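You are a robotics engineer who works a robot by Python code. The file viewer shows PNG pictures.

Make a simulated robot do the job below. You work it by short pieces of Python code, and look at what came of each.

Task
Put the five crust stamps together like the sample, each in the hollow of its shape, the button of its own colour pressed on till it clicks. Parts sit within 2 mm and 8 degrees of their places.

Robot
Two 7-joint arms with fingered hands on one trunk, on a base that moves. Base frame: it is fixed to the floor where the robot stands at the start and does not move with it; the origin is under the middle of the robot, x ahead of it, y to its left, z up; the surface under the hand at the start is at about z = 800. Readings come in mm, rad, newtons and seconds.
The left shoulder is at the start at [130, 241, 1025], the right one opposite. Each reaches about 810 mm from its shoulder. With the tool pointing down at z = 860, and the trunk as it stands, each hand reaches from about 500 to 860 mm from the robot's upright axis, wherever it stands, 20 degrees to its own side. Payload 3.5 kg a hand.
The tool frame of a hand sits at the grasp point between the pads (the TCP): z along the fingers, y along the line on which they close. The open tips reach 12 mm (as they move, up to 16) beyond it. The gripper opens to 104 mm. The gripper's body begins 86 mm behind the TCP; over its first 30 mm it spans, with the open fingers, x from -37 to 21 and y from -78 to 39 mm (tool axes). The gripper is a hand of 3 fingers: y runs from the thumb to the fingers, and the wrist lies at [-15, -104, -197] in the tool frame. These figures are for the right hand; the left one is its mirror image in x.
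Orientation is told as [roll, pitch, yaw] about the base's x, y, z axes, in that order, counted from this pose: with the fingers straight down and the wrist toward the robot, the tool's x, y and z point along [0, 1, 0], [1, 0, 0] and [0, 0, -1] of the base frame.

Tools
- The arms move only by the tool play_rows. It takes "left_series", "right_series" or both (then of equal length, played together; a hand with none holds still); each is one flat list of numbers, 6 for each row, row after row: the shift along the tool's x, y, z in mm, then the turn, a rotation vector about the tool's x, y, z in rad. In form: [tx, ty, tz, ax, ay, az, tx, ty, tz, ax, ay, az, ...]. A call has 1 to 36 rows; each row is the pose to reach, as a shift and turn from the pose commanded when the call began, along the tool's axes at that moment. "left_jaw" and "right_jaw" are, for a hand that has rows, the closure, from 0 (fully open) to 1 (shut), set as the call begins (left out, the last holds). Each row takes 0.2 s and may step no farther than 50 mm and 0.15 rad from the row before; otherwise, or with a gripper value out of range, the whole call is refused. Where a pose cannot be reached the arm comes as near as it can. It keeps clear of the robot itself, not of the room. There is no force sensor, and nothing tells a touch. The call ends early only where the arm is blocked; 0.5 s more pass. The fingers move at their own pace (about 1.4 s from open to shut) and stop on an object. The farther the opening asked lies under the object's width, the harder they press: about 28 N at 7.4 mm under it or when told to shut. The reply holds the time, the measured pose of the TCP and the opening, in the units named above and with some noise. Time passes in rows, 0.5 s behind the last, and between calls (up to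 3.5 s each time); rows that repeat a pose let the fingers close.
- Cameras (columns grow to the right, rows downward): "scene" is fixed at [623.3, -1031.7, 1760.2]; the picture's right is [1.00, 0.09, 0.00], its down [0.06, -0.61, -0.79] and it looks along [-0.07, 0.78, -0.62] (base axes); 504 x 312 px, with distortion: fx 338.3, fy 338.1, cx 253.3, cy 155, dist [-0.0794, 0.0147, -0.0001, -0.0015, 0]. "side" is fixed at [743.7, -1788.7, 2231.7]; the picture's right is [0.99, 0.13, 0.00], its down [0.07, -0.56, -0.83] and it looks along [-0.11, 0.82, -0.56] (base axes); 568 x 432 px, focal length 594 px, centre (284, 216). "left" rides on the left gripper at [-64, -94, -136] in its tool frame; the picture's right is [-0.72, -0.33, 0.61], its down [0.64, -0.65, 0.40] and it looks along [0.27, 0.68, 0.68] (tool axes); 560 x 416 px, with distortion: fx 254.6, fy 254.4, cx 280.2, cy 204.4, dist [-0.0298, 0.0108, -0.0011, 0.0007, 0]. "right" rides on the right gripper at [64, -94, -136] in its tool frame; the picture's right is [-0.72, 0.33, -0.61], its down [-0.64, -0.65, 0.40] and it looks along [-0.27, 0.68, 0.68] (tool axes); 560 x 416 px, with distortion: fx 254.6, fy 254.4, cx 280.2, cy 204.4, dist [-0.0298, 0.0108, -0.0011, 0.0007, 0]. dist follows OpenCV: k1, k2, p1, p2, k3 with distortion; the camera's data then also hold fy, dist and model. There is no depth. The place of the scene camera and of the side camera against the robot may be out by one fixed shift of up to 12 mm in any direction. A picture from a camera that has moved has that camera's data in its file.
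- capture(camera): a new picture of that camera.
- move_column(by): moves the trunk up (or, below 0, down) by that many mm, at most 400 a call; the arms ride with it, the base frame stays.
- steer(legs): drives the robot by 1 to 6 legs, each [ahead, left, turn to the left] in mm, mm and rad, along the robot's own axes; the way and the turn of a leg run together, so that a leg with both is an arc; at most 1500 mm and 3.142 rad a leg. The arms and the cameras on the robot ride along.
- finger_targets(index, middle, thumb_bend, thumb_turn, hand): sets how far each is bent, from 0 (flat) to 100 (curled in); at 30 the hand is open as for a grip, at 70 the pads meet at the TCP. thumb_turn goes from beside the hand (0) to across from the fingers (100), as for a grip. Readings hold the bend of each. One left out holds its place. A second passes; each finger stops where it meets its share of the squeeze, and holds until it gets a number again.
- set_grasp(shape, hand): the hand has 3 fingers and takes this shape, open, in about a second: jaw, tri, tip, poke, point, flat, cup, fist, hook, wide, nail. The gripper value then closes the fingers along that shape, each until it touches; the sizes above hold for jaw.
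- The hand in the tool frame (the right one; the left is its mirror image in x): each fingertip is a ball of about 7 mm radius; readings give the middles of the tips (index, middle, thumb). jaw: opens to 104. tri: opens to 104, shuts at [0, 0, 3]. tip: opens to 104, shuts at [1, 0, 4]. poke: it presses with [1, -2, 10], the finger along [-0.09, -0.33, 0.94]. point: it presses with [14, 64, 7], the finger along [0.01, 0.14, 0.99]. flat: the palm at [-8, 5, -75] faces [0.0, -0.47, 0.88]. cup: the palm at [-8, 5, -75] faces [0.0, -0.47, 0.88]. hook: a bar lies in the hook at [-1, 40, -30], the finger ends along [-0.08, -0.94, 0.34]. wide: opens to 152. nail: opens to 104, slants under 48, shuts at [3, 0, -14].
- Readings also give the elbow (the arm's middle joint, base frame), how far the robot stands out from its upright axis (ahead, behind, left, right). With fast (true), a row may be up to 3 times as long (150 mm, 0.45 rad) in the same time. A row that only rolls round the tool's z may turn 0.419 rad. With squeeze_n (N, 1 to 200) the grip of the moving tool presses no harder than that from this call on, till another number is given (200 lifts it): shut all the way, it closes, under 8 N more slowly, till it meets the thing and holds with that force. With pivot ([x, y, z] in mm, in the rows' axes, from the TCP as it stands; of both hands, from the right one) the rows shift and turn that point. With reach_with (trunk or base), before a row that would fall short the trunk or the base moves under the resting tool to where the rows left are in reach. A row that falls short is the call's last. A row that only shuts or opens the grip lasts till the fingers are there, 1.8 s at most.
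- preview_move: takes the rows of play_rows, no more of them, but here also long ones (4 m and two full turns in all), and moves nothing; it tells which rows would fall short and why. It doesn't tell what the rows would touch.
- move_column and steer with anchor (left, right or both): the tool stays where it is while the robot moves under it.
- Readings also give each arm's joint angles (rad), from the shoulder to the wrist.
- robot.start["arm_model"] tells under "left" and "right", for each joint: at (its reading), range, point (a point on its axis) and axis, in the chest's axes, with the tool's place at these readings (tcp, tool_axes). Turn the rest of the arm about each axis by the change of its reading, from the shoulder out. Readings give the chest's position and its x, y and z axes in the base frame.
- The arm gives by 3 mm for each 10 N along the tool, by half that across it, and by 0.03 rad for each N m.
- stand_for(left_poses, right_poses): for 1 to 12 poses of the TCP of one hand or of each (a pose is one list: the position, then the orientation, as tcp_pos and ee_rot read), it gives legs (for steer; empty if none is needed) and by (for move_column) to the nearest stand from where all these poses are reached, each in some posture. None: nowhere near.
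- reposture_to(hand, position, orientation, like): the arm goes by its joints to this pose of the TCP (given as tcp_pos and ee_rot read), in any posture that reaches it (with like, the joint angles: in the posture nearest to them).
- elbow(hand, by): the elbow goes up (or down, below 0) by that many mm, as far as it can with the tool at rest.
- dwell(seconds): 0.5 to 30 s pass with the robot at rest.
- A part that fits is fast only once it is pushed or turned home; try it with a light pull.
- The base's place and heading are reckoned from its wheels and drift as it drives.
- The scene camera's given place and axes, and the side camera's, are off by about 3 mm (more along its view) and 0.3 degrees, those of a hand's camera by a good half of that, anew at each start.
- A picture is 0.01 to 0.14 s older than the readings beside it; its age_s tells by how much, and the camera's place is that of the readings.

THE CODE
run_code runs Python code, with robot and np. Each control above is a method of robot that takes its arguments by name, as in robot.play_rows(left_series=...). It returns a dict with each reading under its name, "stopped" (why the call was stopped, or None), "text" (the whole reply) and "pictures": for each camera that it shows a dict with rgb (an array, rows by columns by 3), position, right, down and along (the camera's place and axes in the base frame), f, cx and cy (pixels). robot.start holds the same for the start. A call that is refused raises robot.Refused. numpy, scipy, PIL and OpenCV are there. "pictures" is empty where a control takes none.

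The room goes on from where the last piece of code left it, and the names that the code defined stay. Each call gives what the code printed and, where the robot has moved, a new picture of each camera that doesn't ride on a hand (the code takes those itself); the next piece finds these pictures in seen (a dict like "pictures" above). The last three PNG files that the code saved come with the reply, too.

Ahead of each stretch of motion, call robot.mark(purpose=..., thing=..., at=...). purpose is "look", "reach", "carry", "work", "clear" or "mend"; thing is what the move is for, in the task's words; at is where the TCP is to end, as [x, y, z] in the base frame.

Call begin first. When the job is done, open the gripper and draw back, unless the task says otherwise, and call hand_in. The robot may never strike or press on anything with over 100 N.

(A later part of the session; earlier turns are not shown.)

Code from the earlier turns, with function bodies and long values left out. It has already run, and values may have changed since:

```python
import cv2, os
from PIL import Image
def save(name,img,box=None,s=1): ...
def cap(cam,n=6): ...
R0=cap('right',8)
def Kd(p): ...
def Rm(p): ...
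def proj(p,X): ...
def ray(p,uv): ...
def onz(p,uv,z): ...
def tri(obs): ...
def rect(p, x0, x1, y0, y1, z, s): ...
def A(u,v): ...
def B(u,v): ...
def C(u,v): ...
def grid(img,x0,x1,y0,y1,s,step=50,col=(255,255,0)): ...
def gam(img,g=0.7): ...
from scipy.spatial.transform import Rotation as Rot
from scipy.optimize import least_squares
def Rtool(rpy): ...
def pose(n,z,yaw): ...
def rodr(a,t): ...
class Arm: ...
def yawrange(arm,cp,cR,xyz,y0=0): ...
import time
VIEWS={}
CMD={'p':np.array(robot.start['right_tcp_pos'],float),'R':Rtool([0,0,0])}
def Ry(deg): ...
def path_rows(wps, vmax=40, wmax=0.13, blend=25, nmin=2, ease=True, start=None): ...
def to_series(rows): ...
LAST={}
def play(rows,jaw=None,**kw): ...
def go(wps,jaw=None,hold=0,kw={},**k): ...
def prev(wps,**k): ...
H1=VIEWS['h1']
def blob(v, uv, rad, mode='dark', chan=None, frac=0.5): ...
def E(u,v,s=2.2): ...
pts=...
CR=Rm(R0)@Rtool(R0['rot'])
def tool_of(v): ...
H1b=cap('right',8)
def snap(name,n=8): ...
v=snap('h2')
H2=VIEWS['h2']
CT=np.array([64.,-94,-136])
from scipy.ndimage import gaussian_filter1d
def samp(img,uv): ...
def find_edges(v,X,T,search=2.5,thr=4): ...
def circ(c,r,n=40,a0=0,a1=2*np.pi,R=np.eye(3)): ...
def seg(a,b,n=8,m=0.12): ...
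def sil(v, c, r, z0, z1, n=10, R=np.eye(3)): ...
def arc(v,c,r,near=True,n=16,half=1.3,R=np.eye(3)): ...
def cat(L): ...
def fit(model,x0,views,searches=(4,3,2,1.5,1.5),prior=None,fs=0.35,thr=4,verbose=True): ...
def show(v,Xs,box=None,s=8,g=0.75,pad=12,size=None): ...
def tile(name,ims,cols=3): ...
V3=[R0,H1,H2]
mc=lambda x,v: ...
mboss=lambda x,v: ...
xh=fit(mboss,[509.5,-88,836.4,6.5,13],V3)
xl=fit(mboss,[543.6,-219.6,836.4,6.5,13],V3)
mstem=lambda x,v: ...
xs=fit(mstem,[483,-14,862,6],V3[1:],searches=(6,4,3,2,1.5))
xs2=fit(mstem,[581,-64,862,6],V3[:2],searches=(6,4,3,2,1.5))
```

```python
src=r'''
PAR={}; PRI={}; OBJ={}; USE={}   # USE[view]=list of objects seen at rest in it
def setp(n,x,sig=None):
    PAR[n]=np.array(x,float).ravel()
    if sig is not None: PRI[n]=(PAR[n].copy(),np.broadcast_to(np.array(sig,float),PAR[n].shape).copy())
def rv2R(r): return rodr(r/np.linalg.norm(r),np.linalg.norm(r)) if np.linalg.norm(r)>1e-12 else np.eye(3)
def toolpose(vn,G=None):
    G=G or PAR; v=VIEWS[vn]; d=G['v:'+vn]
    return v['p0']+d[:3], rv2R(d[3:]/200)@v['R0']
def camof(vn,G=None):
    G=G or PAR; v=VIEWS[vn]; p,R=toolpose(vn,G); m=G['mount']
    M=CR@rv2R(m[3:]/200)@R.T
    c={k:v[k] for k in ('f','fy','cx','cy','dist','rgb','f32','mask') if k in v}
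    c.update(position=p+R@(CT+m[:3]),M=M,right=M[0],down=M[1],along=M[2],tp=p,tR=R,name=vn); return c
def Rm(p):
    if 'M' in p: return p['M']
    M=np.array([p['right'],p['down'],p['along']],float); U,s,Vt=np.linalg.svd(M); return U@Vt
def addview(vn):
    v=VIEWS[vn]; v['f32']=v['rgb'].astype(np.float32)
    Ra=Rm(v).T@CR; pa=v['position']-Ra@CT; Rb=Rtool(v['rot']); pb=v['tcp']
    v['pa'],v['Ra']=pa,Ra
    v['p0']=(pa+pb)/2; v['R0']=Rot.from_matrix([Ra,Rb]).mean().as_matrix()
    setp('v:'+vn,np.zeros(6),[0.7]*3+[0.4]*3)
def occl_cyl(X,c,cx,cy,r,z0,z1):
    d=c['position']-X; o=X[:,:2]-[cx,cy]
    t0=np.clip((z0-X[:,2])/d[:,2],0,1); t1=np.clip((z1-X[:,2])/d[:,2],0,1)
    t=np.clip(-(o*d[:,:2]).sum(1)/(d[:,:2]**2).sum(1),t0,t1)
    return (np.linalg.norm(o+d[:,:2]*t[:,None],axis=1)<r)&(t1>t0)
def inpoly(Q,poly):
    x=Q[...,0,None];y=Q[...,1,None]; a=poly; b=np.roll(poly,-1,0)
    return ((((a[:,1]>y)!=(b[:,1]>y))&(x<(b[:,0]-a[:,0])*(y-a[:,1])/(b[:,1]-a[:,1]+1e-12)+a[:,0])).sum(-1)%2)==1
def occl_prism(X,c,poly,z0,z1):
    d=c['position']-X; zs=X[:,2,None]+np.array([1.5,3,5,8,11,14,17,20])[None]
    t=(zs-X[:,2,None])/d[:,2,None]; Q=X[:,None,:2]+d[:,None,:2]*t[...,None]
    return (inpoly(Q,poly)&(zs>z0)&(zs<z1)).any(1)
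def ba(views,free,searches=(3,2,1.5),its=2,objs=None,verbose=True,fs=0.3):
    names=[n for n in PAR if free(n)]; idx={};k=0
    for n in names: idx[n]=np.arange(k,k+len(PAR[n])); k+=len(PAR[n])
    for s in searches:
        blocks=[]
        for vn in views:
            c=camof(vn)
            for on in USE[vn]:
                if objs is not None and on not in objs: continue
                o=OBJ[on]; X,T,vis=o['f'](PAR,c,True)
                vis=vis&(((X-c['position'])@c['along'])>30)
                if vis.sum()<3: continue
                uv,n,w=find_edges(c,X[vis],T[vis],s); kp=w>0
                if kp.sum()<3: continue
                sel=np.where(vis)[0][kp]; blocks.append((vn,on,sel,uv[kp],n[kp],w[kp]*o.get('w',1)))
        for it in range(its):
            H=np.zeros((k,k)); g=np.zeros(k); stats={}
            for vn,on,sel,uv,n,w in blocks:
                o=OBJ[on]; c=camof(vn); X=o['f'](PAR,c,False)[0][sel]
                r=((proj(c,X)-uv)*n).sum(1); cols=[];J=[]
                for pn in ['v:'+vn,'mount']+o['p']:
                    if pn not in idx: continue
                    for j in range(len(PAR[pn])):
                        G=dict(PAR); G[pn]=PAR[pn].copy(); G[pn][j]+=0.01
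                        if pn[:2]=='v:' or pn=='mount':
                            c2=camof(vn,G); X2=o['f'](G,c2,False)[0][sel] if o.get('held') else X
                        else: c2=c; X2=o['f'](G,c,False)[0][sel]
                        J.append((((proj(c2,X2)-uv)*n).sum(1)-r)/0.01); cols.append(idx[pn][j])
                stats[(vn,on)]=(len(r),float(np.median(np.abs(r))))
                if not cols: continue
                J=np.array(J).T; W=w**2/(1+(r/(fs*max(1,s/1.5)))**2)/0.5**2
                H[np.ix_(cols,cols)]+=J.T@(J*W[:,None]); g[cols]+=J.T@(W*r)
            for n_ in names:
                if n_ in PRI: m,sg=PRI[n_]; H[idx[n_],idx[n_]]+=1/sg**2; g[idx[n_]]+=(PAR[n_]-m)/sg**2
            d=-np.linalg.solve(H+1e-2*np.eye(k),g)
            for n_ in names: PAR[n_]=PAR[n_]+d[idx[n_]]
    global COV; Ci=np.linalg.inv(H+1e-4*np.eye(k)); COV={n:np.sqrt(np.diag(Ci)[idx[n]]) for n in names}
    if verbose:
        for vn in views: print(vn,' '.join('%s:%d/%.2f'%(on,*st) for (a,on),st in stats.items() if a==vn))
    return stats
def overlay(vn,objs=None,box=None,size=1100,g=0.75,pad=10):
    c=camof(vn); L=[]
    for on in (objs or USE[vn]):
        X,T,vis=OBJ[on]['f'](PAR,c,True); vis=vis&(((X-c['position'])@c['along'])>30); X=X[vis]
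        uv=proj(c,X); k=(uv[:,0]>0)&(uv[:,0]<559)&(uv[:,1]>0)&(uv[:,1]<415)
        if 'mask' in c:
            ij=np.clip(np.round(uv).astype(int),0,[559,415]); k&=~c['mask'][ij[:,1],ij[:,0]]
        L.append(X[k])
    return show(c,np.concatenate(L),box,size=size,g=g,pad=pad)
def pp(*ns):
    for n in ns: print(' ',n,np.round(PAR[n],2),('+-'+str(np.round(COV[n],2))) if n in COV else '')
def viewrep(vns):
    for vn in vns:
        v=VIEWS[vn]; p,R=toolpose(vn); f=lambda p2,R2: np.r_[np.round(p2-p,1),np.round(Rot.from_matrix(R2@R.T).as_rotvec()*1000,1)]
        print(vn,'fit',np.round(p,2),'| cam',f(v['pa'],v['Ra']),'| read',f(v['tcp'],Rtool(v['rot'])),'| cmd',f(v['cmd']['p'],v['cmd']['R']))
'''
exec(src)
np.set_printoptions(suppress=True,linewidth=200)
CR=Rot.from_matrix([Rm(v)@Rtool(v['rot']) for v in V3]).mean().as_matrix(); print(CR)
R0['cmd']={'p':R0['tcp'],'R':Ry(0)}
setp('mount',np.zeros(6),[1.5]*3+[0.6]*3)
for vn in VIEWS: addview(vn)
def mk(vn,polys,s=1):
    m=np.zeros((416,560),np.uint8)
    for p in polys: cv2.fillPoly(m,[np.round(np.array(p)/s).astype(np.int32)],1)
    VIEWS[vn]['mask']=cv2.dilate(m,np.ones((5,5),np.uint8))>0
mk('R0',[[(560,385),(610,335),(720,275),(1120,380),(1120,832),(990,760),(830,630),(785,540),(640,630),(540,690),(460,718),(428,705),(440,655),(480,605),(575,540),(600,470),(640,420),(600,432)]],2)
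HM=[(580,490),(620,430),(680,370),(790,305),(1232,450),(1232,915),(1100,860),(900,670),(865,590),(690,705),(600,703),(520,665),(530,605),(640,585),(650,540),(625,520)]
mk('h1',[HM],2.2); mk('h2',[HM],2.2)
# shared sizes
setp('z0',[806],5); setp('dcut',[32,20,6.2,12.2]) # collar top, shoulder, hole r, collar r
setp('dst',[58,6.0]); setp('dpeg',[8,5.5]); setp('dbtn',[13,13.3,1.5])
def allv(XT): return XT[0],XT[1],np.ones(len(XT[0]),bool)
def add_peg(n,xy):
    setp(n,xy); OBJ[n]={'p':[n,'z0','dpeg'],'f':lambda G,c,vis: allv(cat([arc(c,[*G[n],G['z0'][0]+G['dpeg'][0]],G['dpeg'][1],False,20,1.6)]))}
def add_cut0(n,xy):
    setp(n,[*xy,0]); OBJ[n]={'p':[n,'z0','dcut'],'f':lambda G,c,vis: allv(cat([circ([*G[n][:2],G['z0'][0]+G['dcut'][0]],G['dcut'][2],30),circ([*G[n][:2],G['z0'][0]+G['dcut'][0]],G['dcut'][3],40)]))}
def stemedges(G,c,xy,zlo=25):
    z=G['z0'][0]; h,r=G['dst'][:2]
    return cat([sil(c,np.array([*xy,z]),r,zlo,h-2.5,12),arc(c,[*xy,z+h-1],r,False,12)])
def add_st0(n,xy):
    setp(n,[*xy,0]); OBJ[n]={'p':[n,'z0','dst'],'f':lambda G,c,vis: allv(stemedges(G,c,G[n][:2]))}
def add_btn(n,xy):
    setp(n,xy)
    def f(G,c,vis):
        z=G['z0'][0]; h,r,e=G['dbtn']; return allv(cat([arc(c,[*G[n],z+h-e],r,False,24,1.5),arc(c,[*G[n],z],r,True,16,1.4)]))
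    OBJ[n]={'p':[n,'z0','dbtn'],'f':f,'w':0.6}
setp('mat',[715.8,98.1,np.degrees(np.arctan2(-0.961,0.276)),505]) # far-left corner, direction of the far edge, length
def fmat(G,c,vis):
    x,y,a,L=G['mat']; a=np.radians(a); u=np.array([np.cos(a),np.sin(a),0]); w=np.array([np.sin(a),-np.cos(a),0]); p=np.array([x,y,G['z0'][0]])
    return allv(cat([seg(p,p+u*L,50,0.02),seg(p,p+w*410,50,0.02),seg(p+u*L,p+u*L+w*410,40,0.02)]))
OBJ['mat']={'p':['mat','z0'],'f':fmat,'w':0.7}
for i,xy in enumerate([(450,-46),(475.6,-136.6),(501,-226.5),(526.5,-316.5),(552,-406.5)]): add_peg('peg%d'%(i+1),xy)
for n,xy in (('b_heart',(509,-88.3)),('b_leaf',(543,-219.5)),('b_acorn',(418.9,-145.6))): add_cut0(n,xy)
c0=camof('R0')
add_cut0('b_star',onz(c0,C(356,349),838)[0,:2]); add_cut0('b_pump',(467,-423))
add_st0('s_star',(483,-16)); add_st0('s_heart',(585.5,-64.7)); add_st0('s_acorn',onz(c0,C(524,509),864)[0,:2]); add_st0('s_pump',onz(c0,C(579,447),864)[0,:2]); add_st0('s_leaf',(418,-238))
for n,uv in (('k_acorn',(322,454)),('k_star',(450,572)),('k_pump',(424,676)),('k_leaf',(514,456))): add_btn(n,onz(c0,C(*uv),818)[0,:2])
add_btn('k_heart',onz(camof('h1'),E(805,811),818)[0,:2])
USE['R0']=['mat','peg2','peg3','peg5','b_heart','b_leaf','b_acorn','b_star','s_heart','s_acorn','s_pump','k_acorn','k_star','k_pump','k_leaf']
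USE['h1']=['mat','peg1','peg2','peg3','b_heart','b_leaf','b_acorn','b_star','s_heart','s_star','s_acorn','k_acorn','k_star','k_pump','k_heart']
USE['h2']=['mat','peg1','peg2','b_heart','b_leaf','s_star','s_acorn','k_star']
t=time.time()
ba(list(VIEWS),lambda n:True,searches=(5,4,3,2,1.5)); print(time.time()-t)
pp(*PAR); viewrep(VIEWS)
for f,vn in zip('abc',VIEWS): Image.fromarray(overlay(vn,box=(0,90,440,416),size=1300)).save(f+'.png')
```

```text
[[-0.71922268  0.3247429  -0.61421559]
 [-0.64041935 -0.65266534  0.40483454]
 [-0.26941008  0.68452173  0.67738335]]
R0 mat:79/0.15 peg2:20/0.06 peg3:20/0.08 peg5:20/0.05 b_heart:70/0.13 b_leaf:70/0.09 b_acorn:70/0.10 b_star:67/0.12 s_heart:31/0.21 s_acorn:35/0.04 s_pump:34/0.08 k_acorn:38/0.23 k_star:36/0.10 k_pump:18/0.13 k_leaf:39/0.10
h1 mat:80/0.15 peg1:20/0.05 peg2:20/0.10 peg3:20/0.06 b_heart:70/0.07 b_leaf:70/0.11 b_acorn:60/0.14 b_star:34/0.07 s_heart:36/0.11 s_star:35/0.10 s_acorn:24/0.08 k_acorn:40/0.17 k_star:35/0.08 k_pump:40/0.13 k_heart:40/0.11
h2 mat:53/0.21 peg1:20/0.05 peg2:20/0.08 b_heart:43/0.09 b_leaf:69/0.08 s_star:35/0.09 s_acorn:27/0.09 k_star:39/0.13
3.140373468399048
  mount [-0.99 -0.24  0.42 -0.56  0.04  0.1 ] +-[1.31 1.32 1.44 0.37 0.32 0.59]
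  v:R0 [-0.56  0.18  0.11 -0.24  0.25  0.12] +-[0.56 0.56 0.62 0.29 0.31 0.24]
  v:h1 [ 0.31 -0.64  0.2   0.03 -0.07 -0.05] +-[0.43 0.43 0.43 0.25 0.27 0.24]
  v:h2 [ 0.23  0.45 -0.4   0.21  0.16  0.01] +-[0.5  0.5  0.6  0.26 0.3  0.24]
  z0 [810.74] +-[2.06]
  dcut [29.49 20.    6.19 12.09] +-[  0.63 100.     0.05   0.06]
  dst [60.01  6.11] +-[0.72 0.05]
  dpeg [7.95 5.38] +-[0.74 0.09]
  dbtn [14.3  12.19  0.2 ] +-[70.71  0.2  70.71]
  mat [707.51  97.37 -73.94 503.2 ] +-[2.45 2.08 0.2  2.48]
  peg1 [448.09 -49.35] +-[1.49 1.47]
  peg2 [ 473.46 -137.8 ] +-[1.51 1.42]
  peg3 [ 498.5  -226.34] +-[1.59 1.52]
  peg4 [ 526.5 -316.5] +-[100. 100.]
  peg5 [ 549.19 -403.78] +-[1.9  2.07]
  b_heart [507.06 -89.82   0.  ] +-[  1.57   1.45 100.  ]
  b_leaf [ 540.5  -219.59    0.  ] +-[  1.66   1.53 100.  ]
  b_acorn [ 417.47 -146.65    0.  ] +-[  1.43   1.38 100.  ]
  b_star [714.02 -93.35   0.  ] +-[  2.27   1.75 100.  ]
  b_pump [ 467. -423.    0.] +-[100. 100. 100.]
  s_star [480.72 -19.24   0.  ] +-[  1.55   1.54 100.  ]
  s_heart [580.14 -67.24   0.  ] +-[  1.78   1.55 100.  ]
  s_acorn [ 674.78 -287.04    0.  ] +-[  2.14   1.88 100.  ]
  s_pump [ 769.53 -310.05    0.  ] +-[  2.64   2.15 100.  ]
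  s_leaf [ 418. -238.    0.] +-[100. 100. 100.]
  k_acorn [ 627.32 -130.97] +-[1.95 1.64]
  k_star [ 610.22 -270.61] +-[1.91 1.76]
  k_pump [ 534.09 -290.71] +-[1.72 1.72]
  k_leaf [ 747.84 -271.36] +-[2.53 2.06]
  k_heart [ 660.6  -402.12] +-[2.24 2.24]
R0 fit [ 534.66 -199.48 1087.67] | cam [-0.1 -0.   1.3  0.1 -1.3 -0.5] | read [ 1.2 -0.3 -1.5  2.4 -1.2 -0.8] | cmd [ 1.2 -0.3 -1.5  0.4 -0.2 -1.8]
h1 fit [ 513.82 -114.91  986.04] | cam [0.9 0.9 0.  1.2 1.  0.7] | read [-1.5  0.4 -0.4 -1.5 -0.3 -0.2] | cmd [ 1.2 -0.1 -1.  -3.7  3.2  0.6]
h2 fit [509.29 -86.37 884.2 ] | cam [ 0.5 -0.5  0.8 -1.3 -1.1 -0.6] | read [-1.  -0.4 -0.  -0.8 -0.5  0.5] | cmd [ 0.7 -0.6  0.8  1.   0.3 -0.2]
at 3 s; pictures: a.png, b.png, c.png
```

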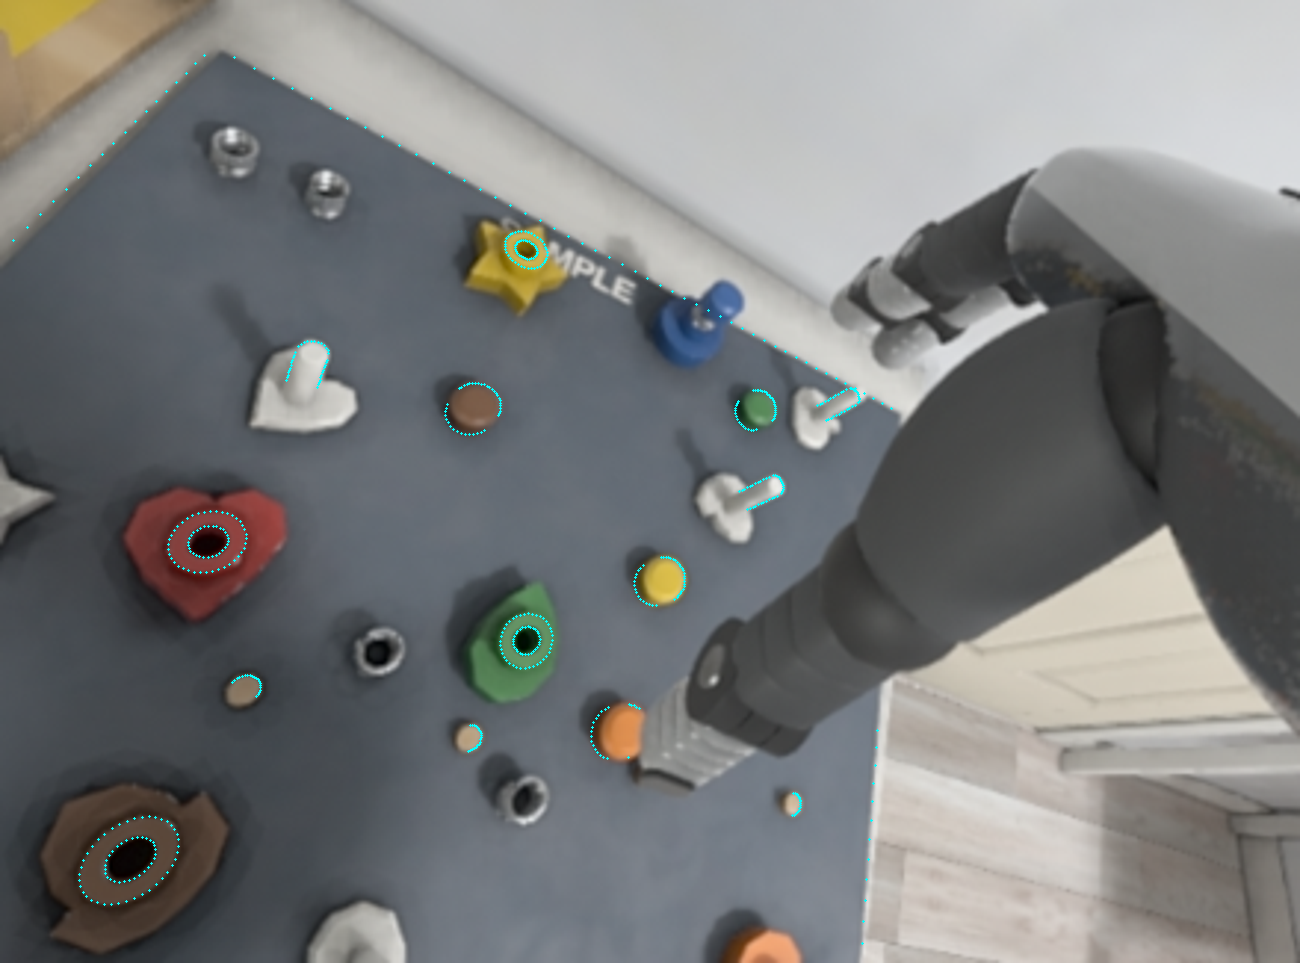

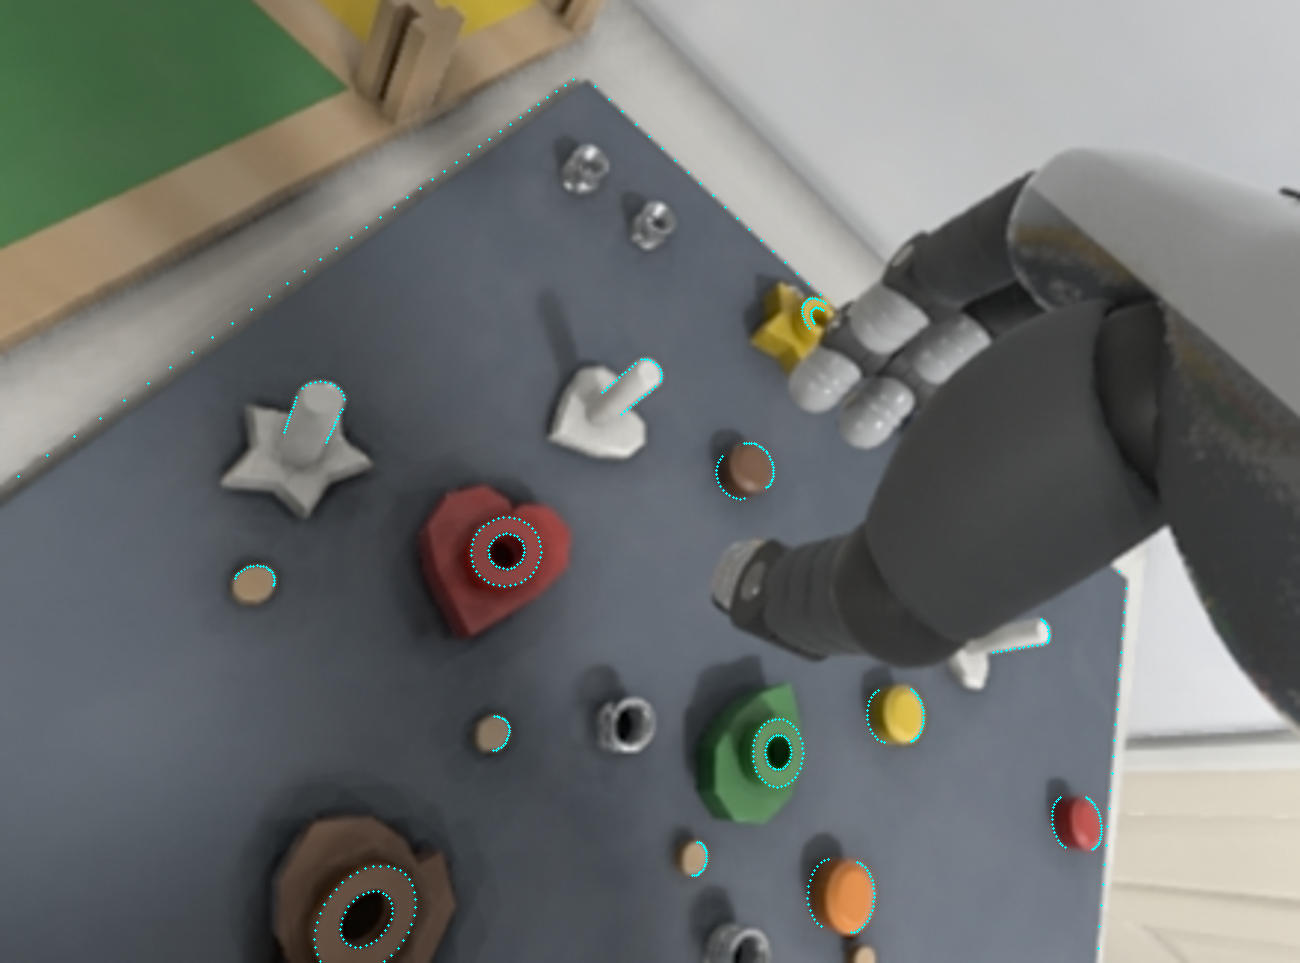

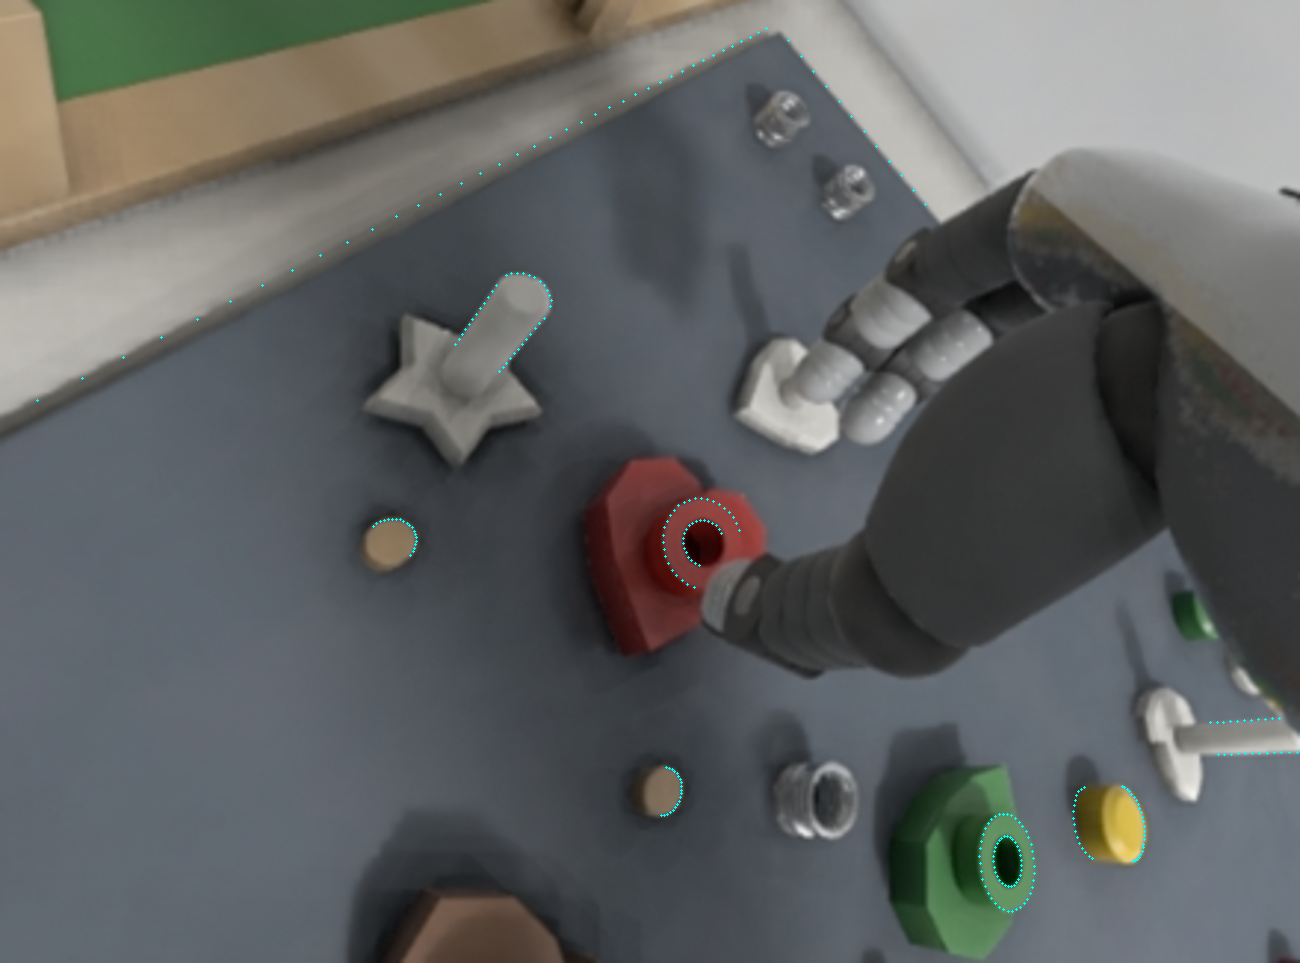

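```python
CMDOFF=np.zeros(3)
def repri():
    global CMDOFF
    fr=[v for v in VIEWS.values() if not v.get('contact') and v.get('epoch',0)==EPOCH]
    CMDOFF=np.mean([(v['pa']+v['tcp'])/2-v['cmd']['p'] for v in fr],0)
    for vn,v in VIEWS.items():
        if v.get('contact') or v.get('epoch',0)!=EPOCH: continue
        dp=(v['cmd']['p']+CMDOFF-v['p0'])*0.5; dr=Rot.from_matrix(v['cmd']['R']@v['R0'].T).as_rotvec()*200*0.3
        PRI['v:'+vn]=(np.r_[dp,dr],np.array([0.5]*3+[0.3]*3))
EPOCH=0; repri(); print(CMDOFF)
c2=camof('h2'); print(onz(c2,[(0,90+437/2.955-.5),(780/2.955-.5,90+33/2.955-.5)],PAR['z0'][0]))
a=onz(c2,[(0,90+437/2.955-.5),(780/2.955-.5,90+33/2.955-.5)],PAR['z0'][0]); print(np.degrees(np.arctan2(*(a[1]-a[0])[1::-1])))
def fmat(G,c,vis):
    x,y,a,L=G['mat']; a=np.radians(a); u=np.array([np.cos(a),np.sin(a),0]); w=np.array([np.sin(a),-np.cos(a),0]); p=np.array([x,y,G['z0'][0]])
    return allv(cat([seg(p,p+u*L,50,0.02),seg(p+u*L,p+u*L+w*410,40,0.02)]))
OBJ['mat']['f']=fmat
PRI['dbtn']=(np.array([14,12.5,1.5]),np.array([5,2,0.01])); PRI['mat']=(PAR['mat'].copy(),np.array([3,3,5,10.]))
ba(list(VIEWS),lambda n:True,searches=(3,2,1.5)); pp('mount','z0','dcut','dst','dbtn','b_heart','s_heart','mat'); viewrep(VIEWS)
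def Bb(u,v): return np.array([90+(u+.5)/5-.5,130+(v+.5)/5-.5])
def Cc(u,v): return np.array([(u+.5)/2.9545-.5,90+(v+.5)/2.9545-.5])
print('heart tip top',tri([(camof('h2'),Bb(647,901)),(camof('h1'),Cc(470,637)),(camof('R0'),Cc(196,617))]))
print('heart lobe top',tri([(camof('h2'),Bb(696,574)),(camof('h1'),Cc(486,486))]))
def topview(vn,xy,z,h=36,size=380,g=0.7):
    s=size/(2*h); c=camof(vn); im=gam(rect(c,xy[0]-h,xy[0]+h,xy[1]-h,xy[1]+h,z,s),g)[:size,:size].astype(np.uint8).copy()
    for a in range(-30,31,10):
        for b in range(-30,31,10): cv2.circle(im,(int(round((h-b)*s)),int(round((h-a)*s))),2 if a==b==0 else 1,(0,255,255),-1)
    return im
z0=PAR['z0'][0]
tile('a.png',[topview(vn,PAR[n],z0+19,size=432) for n in ('b_heart','b_leaf') for vn in ('R0','h1','h2')]+[topview('R0',PAR['b_acorn'],z0+19,size=432),topview('h1',PAR['b_acorn'],z0+19,size=432),topview('R0',PAR['b_star'],z0+19,size=432)])
tile('b.png',[topview(vn,PAR[n],z0+3,size=432) for n in ('s_heart','s_acorn') for vn in ('R0','h1','h2')]+[topview('h1',PAR['s_star'],z0+3,size=432),topview('h2',PAR['s_star'],z0+3,size=432),topview('R0',PAR['s_pump'],z0+3,size=432)])
```

```text
[-1.03722841  0.34842064  0.6015394 ]
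[[399.2407505    5.34446295 810.7352147 ]
 [707.62570207  92.44652269 810.7352147 ]]
15.772114368463235
R0 mat:59/0.08 peg2:20/0.06 peg3:20/0.06 peg5:20/0.06 b_heart:70/0.12 b_leaf:70/0.08 b_acorn:70/0.10 b_star:67/0.11 s_heart:31/0.22 s_acorn:36/0.05 s_pump:34/0.08 k_acorn:39/0.27 k_star:36/0.12 k_pump:17/0.07 k_leaf:40/0.10
h1 mat:43/0.10 peg1:20/0.05 peg2:20/0.11 peg3:20/0.05 b_heart:70/0.07 b_leaf:70/0.12 b_acorn:60/0.14 b_star:34/0.07 s_heart:36/0.10 s_star:35/0.08 s_acorn:24/0.08 k_acorn:40/0.19 k_star:35/0.08 k_pump:40/0.12 k_heart:40/0.12
h2 mat:21/0.03 peg1:20/0.04 peg2:20/0.07 b_heart:43/0.07 b_leaf:69/0.08 s_star:35/0.10 s_acorn:27/0.10 k_star:39/0.15
  mount [-1.51 -0.13  0.51 -0.43 -0.12  0.16] +-[1.22 1.14 1.44 0.35 0.3  0.58]
  z0 [811.74] +-[1.8]
  dcut [29.49 20.    6.17 12.05] +-[  0.6  100.     0.04   0.05]
  dst [59.88  6.09] +-[0.67 0.05]
  dbtn [15.56 12.14  1.5 ] +-[0.56 0.2  0.01]
  b_heart [507.06 -90.01   0.  ] +-[  1.22   1.32 100.  ]
  s_heart [579.89 -67.5    0.  ] +-[  1.35   1.43 100.  ]
  mat [707.08  97.33 -74.05 502.3 ] +-[1.98 2.8  0.2  3.49]
R0 fit [ 534.63 -199.44 1087.2 ] | cam [-0.1 -0.1  1.7 -0.4 -1.7 -0.2] | read [ 1.3 -0.4 -1.   1.9 -1.5 -0.5] | cmd [ 1.3 -0.4 -1.  -0.1 -0.5 -1.5]
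h1 fit [ 513.87 -114.89  986.04] | cam [0.8 0.8 0.  1.8 0.7 0.8] | read [-1.6  0.4 -0.4 -0.9 -0.5 -0. ] | cmd [ 1.1 -0.1 -1.  -3.1  3.   0.7]
h2 fit [509.29 -86.43 884.71] | cam [ 0.5 -0.4  0.3 -1.2 -1.1 -0.6] | read [-1.  -0.4 -0.5 -0.7 -0.5  0.5] | cmd [ 0.7 -0.6  0.3  1.1  0.3 -0.1]
heart tip top (array([ 485.16595335, -106.05894079,  827.33571685]), [array([-0.1,  0.2]), array([ 0.2, -0.6]), array([-0.1,  0.4])])
heart lobe top (array([518.40618249, -66.50093542, 833.37333991]), [array([-0., -0.]), array([0., 0.])])
at 3 s; pictures: a.png, b.png
```

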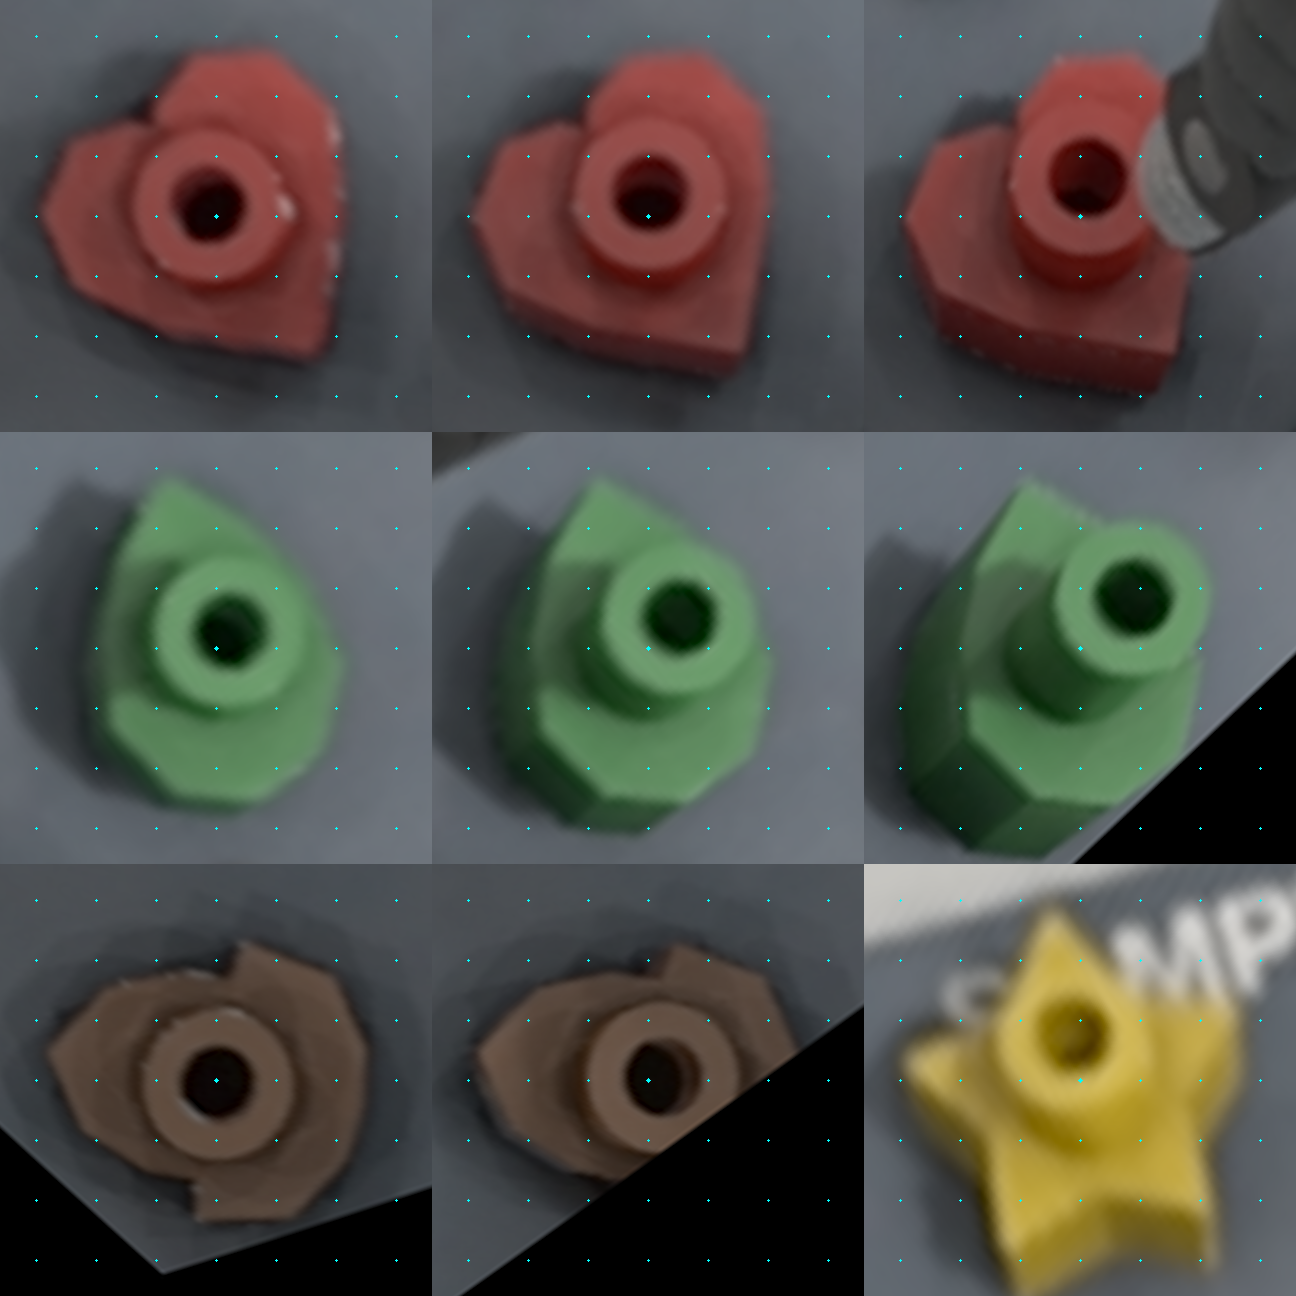

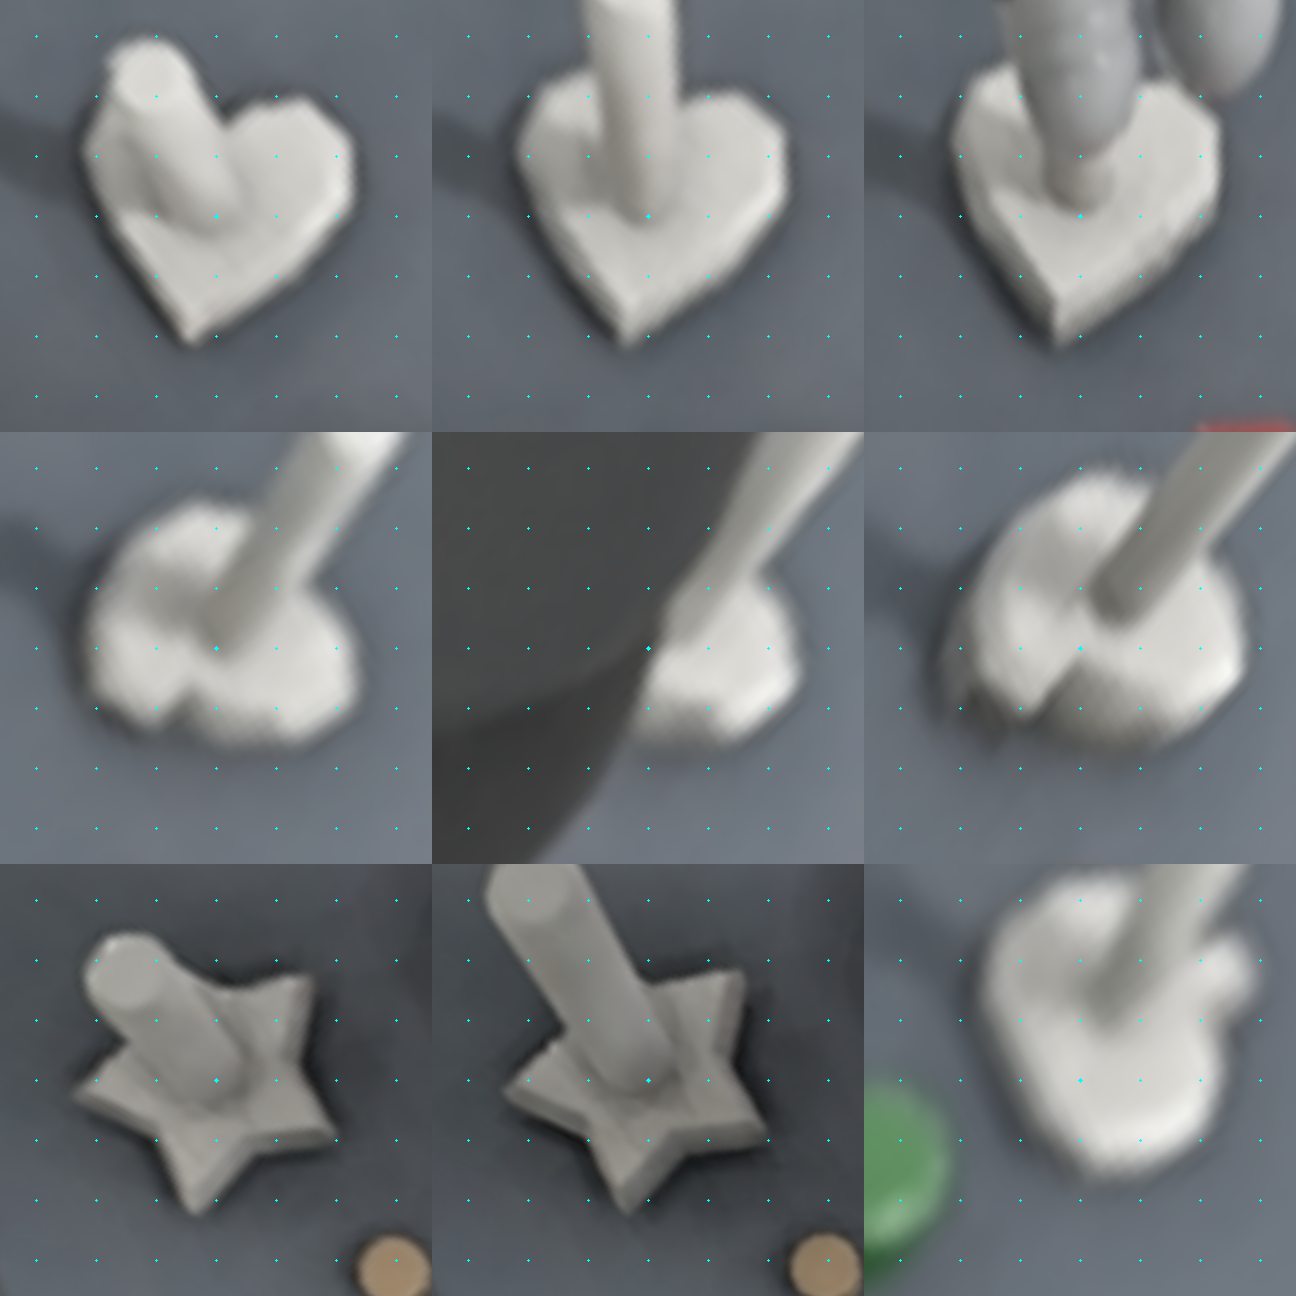

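```python
def px2(pts,off=(0,0)): return np.array([((216-(v-off[1]))/6,(216-(u-off[0]))/6) for u,v in pts])
def r2(t): t=np.radians(t); return np.array([[np.cos(t),-np.sin(t)],[np.sin(t),np.cos(t)]])
def loc(pts):
    th=np.degrees(np.arctan2(pts[0,1],pts[0,0])); return th,np.round(pts@r2(th),1)
for nm,pts,off in (('heart',[(321,357),(345,225),(335,115),(271,50),(190,53),(152,120),(72,142),(42,212),(76,288),(185,338)],(0,0)),
  ('leaf',[(172,477),(290,562),(345,660),(323,750),(257,800),(167,794),(108,730),(105,630),(120,565)],(0,432)),
  ('acorn',[(48,1053),(105,987),(170,972),(232,977),(243,941),(335,975),(368,1050),(355,1150),(298,1218),(197,1220),(193,1182),(135,1170),(82,1132)],(0,864)),
  ('s_heart',[(193,346),(290,282),(355,205),(352,140),(303,97),(250,100),(226,128),(85,150),(110,235)],(0,0)),
  ('s_star',[(627,1216),(683,1152),(768,1135),(728,1068),(745,970),(655,985),(503,1090),(590,1135)],(432,864))):
    th,l=loc(px2(pts,off)); print(nm,round(th,1),l.tolist())
tile('a.png',[topview('R0',PAR['b_leaf'],z0+17,size=600),topview('R0',PAR['b_acorn'],z0+17,size=600),topview('h1',PAR['b_heart'],z0+17,size=600),topview('h2',PAR['b_leaf'],z0+17,size=600)],2)
```

```text
heart -143.3 [[29.3, 0.0], [14.0, 16.3], [-1.7, 26.0], [-16.7, 23.9], [-24.4, 12.8], [-19.2, 1.0], [-24.2, -11.9], [-17.9, -22.9], [-4.3, -25.9], [13.2, -16.3]]
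leaf 14.4 [[29.4, -0.0], [10.8, -15.5], [-7.3, -20.3], [-20.9, -13.0], [-26.2, -0.3], [-21.5, 14.0], [-8.8, 20.8], [7.5, 17.2], [17.4, 12.0]]
acorn 80.9 [[28.4, -0.0], [20.7, -12.4], [10.4, -16.6], [0.1, -17.4], [-0.8, -23.6], [-16.8, -20.4], [-24.2, -9.0], [-24.7, 7.8], [-17.1, 20.5], [-0.6, 23.5], [1.1, 17.4], [10.9, 17.0], [20.7, 12.1]]
s_heart 170.0 [[22.0, -0.0], [8.7, 14.1], [-5.8, 22.5], [-16.4, 20.1], [-22.1, 10.8], [-20.0, 2.2], [-14.7, -0.9], [-7.0, -23.4], [6.2, -16.8]]
s_star 171.2 [[22.9, 0.0], [11.0, 7.6], [6.0, 21.2], [-4.0, 12.9], [-20.6, 13.2], [-15.8, -1.3], [5.3, -23.6], [10.5, -8.2]]
at 3 s; pictures: a.png
```

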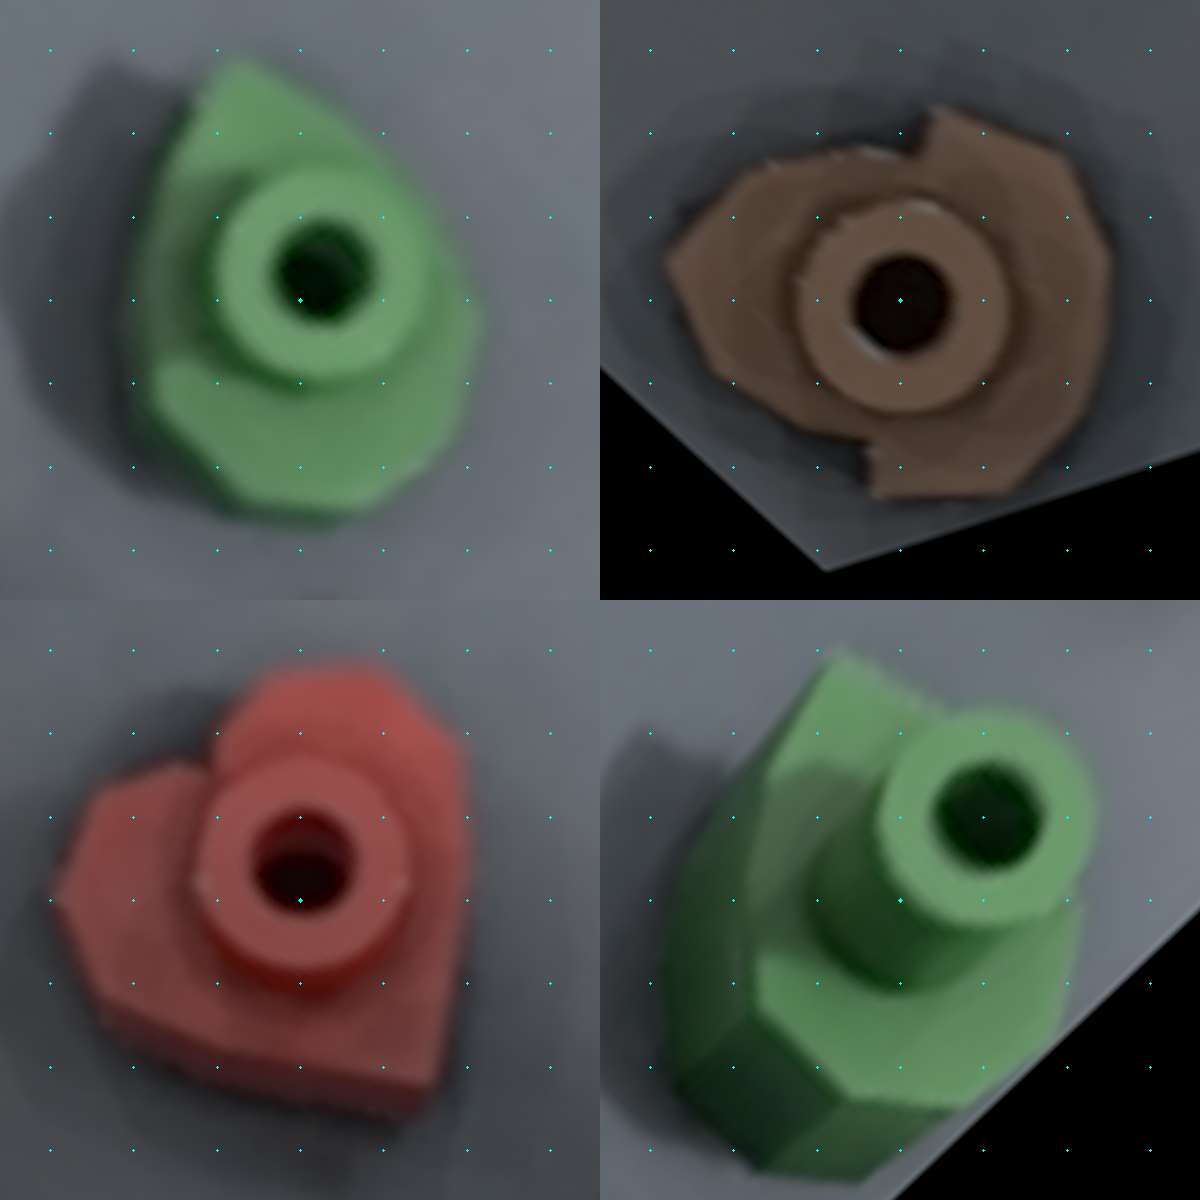

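```python
src2=r'''
def polyof(G,name):
    a=G[name]
    if 'star' in name:
        t=np.arange(10)*np.pi/5; r=np.tile(a[:2],5); return np.c_[r*np.cos(t),r*np.sin(t)]
    h=a[1:-1].reshape(-1,2); return np.r_[[[a[0],0]],h,[[a[-1],0]],h[::-1]*[1,-1]]
NS={}
def polypts(G,name):
    p=polyof(G,name); q=np.roll(p,-1,0); L=np.linalg.norm(q-p,axis=1)
    if name not in NS: NS[name]=np.maximum(1,(L/2.2).astype(int)-1)
    i=np.repeat(np.arange(len(p)),NS[name]); u=np.concatenate([(np.arange(n)+1.)/(n+1) for n in NS[name]])
    t=((q-p)/L[:,None])[i]; return p,p[i]+(q-p)[i]*u[:,None],t,np.c_[t[:,1],-t[:,0]]
def z3(a,z): return np.c_[a,np.zeros(len(a))+z]
def Rz(t): return Rot.from_euler('z',t,degrees=True).as_matrix()
def cutter_edges(G,c,shape,o,R,vis,hole=True,stem=None):
    H,hs,rh,rc=G['dcut']; cl={'position':R.T@(c['position']-o)}
    poly,pt,t,n=polypts(G,'P_'+shape)
    L=[circ([0,0,H],rh,30),circ([0,0,H],rc,40),(z3(pt,hs),z3(t,0)),(z3(pt,0),z3(t,0)),arc(cl,[0,0,hs],rc,True,14,1.2)]
    X,T=cat(L); V=np.ones(len(X),bool)
    if vis:
        m=len(pt); d=cl['position']-z3(pt,0); k=(d[:,:2]*n).sum(1)/d[:,2]; ppx=254/np.linalg.norm(d[0])
        V[70:70+m]=~occl_cyl(X[70:70+m],cl,0,0,rc+1.5,hs-1,H+1)&((k<0)|(k*hs*ppx>3))
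        V[70+m:70+2*m]=(k*hs*ppx>3)&~occl_prism(X[70+m:70+2*m]+z3(n,0)*0.8,cl,poly,0,hs)
        dd=cl['position']; V[-14:]=np.hypot(dd[0],dd[1])/dd[2]*(H-hs)*ppx>5
        if not hole: V[:30]=False
        if stem:
            for (r_,z0_,z1_) in stem: V&=~occl_cyl(X,cl,0,0,r_,z0_,z1_)
    return o+X@R.T,T@R.T,V
def plate_edges(G,c,shape,o,R,vis):
    cl={'position':R.T@(c['position']-o)}; h1,h2,ch=G['dpl']; h,r=G['dst']
    poly,pt,t,n=polypts(G,'Q_'+shape)
    d=cl['position']-z3(pt,0); k=-(d[:,:2]*n).sum(1)/d[:,2]
    j=np.stack([0*k,h1*k,h2*k-ch],1).argmax(1)
    Xp=z3(pt-n*(ch*(j==2))[:,None],np.array([0,h1,h2])[j])
    X,T=cat([(Xp,z3(t,0)),sil(cl,np.zeros(3),r,h2+3,h-3,18),arc(cl,[0,0,h-1.5],r,False,12,1.4)]); V=np.ones(len(X),bool)
    if vis:
        m=len(pt); V[:m]=~occl_cyl(Xp,cl,0,0,r+1.5,0,h+1)&~occl_prism(Xp+z3(n,0)*1.0,cl,poly,0,h1)
        S=X[m:]; dd=cl['position']-S; Gp=S[:,:2]-dd[:,:2]*((S[:,2]-h1)/dd[:,2])[:,None]
        V[m:]=~inpoly(Gp/1.12,poly)
    return o+X@R.T,T@R.T,V
def add_cut(shape,th,n=None):
    n=n or 'b_'+shape; PAR[n][2]=th
    OBJ[n]={'p':[n,'z0','dcut','P_'+shape],'f':lambda G,c,vis: cutter_edges(G,c,shape,np.array([*G[n][:2],G['z0'][0]]),Rz(G[n][2]),vis)}
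def add_st(shape,th,n=None):
    n=n or 's_'+shape; PAR[n][2]=th
    OBJ[n]={'p':[n,'z0','dst','dpl','Q_'+shape],'f':lambda G,c,vis: plate_edges(G,c,shape,np.array([*G[n][:2],G['z0'][0]]),Rz(G[n][2]),vis)}
'''
exec(src2)
setp('P_heart',[29.3,13.6,16.3,-3,26,-17.3,23.4,-24.3,12.3,-22,2.5,-18],1.5)
setp('P_leaf',[29.6,19,11,8,17,-8,20.5,-21.2,13.5,-26.2],1.5)
setp('P_acorn',[28.6,20.7,12.2,10.6,16.8,0.6,17.4,-0.7,23.5,-17,20.4,-24.4,8.4,-25.5],1.5)
setp('P_star',[31,17.5],2)
setp('Q_heart',[22.5,8.5,14.5,-4,21.5,-14.5,19.5,-20,11,-18,3,-13],1.5)
setp('Q_star',[24,12.5],2)
setp('dpl',[4,7,2],[2,2,1]); PAR['dcut'][1]=17
add_cut('heart',-143.3); add_cut('leaf',14.4); add_cut('acorn',80.9); add_cut('star',9); add_st('heart',170); add_st('star',171)
USE['h2'].append('s_heart')
t=time.time(); ba(list(VIEWS),lambda n:True,searches=(3,2.5,2,1.5,1.5)); print(time.time()-t)
pp('mount','z0','dcut','dst','dpl','dbtn','dpeg','b_heart','s_heart','b_star','s_star','b_leaf','b_acorn','P_heart','Q_heart','P_leaf','P_acorn','P_star','Q_star'); viewrep(VIEWS)
tile('a.png',[overlay(vn,[on],size=420,pad=5) for vn,on in (('R0','b_heart'),('h1','b_heart'),('h2','b_heart'),('R0','s_heart'),('h1','s_heart'),('h2','s_heart'),('h1','s_star'),('h2','s_star'),('R0','b_star'))])
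tile('b.png',[overlay(vn,[on],size=420,pad=5) for vn,on in (('R0','b_leaf'),('h1','b_leaf'),('h2','b_leaf'),('R0','b_acorn'),('h1','b_acorn'),('h2','k_star'))])
```

```text
R0 mat:60/0.13 peg2:20/0.05 peg3:20/0.04 peg5:20/0.05 b_heart:96/0.11 b_leaf:95/0.11 b_acorn:113/0.08 b_star:157/0.10 s_heart:50/0.16 s_acorn:36/0.07 s_pump:34/0.09 k_acorn:39/0.23 k_star:36/0.14 k_pump:20/0.26 k_leaf:38/0.11
h1 mat:43/0.15 peg1:20/0.05 peg2:20/0.11 peg3:20/0.07 b_heart:136/0.09 b_leaf:126/0.11 b_acorn:77/0.12 b_star:85/0.09 s_heart:67/0.09 s_star:66/0.08 s_acorn:24/0.10 k_acorn:40/0.15 k_star:35/0.05 k_pump:40/0.13 k_heart:40/0.12
h2 mat:21/0.09 peg1:20/0.04 peg2:20/0.07 b_heart:101/0.12 b_leaf:123/0.08 s_star:77/0.07 s_acorn:29/0.10 k_star:39/0.16 s_heart:32/0.12
5.53761100769043
  mount [-1.22  0.06  0.59 -0.4   0.02  0.1 ] +-[1.21 1.12 1.44 0.32 0.26 0.58]
  z0 [812.65] +-[1.72]
  dcut [28.17 16.3   6.19 12.07] +-[0.25 0.23 0.04 0.05]
  dst [58.27  6.11] +-[0.37 0.06]
  dpl [5.36 7.   2.  ] +-[0.45 2.   1.  ]
  dbtn [14.92 12.33  1.5 ] +-[0.51 0.19 0.01]
  dpeg [6.56 5.37] +-[0.48 0.09]
  b_heart [ 507.37  -89.93 -144.89] +-[1.19 1.3  0.35]
  s_heart [580.78 -67.18 170.55] +-[1.32 1.41 0.64]
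  b_star [713.67 -93.57  10.41] +-[1.57 1.63 0.38]
  s_star [481.42 -19.2  171.31] +-[1.2  1.34 0.28]
  b_leaf [ 540.72 -219.38   15.65] +-[1.26 1.35 0.81]
  b_acorn [ 417.96 -146.56   80.  ] +-[1.15 1.22 0.54]
  P_heart [ 27.41  11.58  16.26  -3.69  26.19 -17.38  23.65 -24.18  12.66 -21.47   2.43 -18.2 ] +-[0.27 0.93 0.79 0.49 0.23 0.42 0.32 0.29 0.53 0.49 1.08 1.17]
  Q_heart [ 21.25   7.54  14.08  -4.89  22.16 -15.01  20.23 -20.01  11.82 -17.16   3.47 -12.8 ] +-[0.43 0.9  0.77 0.63 0.34 0.73 0.47 0.7  1.04 1.02 1.32 1.37]
  P_leaf [ 30.63  19.38  11.26   7.8   17.33  -8.02  20.28 -21.22  13.04 -26.42] +-[0.72 1.05 0.79 1.23 0.62 0.68 0.3  0.43 0.46 0.35]
  P_acorn [ 28.6   20.69  11.96   9.86  16.58   0.58  17.15  -0.72  23.6  -16.45  20.36 -24.07   8.9  -24.79] +-[0.42 0.58 0.48 1.11 0.44 1.5  0.39 1.47 0.38 0.43 0.27 0.68 1.04 0.7 ]
  P_star [31.04 18.  ] +-[0.41 0.27]
  Q_star [23.17 13.69] +-[0.25 0.15]
R0 fit [ 534.7  -199.41 1087.27] | cam [-0.2 -0.1  1.7 -0.4 -2.  -0. ] | read [ 1.2 -0.4 -1.1  1.9 -1.9 -0.3] | cmd [ 1.2 -0.4 -1.1 -0.1 -0.9 -1.3]
h1 fit [ 513.91 -114.86  986.09] | cam [ 0.8  0.8 -0.   1.9  0.2  1. ] | read [-1.6  0.4 -0.5 -0.9 -1.1  0.2] | cmd [ 1.1 -0.1 -1.1 -3.   2.5  0.9]
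h2 fit [509.21 -86.48 884.59] | cam [ 0.6 -0.4  0.4 -1.3 -0.1 -0.9] | read [-0.9 -0.3 -0.4 -0.8  0.4  0.2] | cmd [ 0.8 -0.5  0.4  1.1  1.2 -0.5]
at 3 s; pictures: a.png, b.png
```

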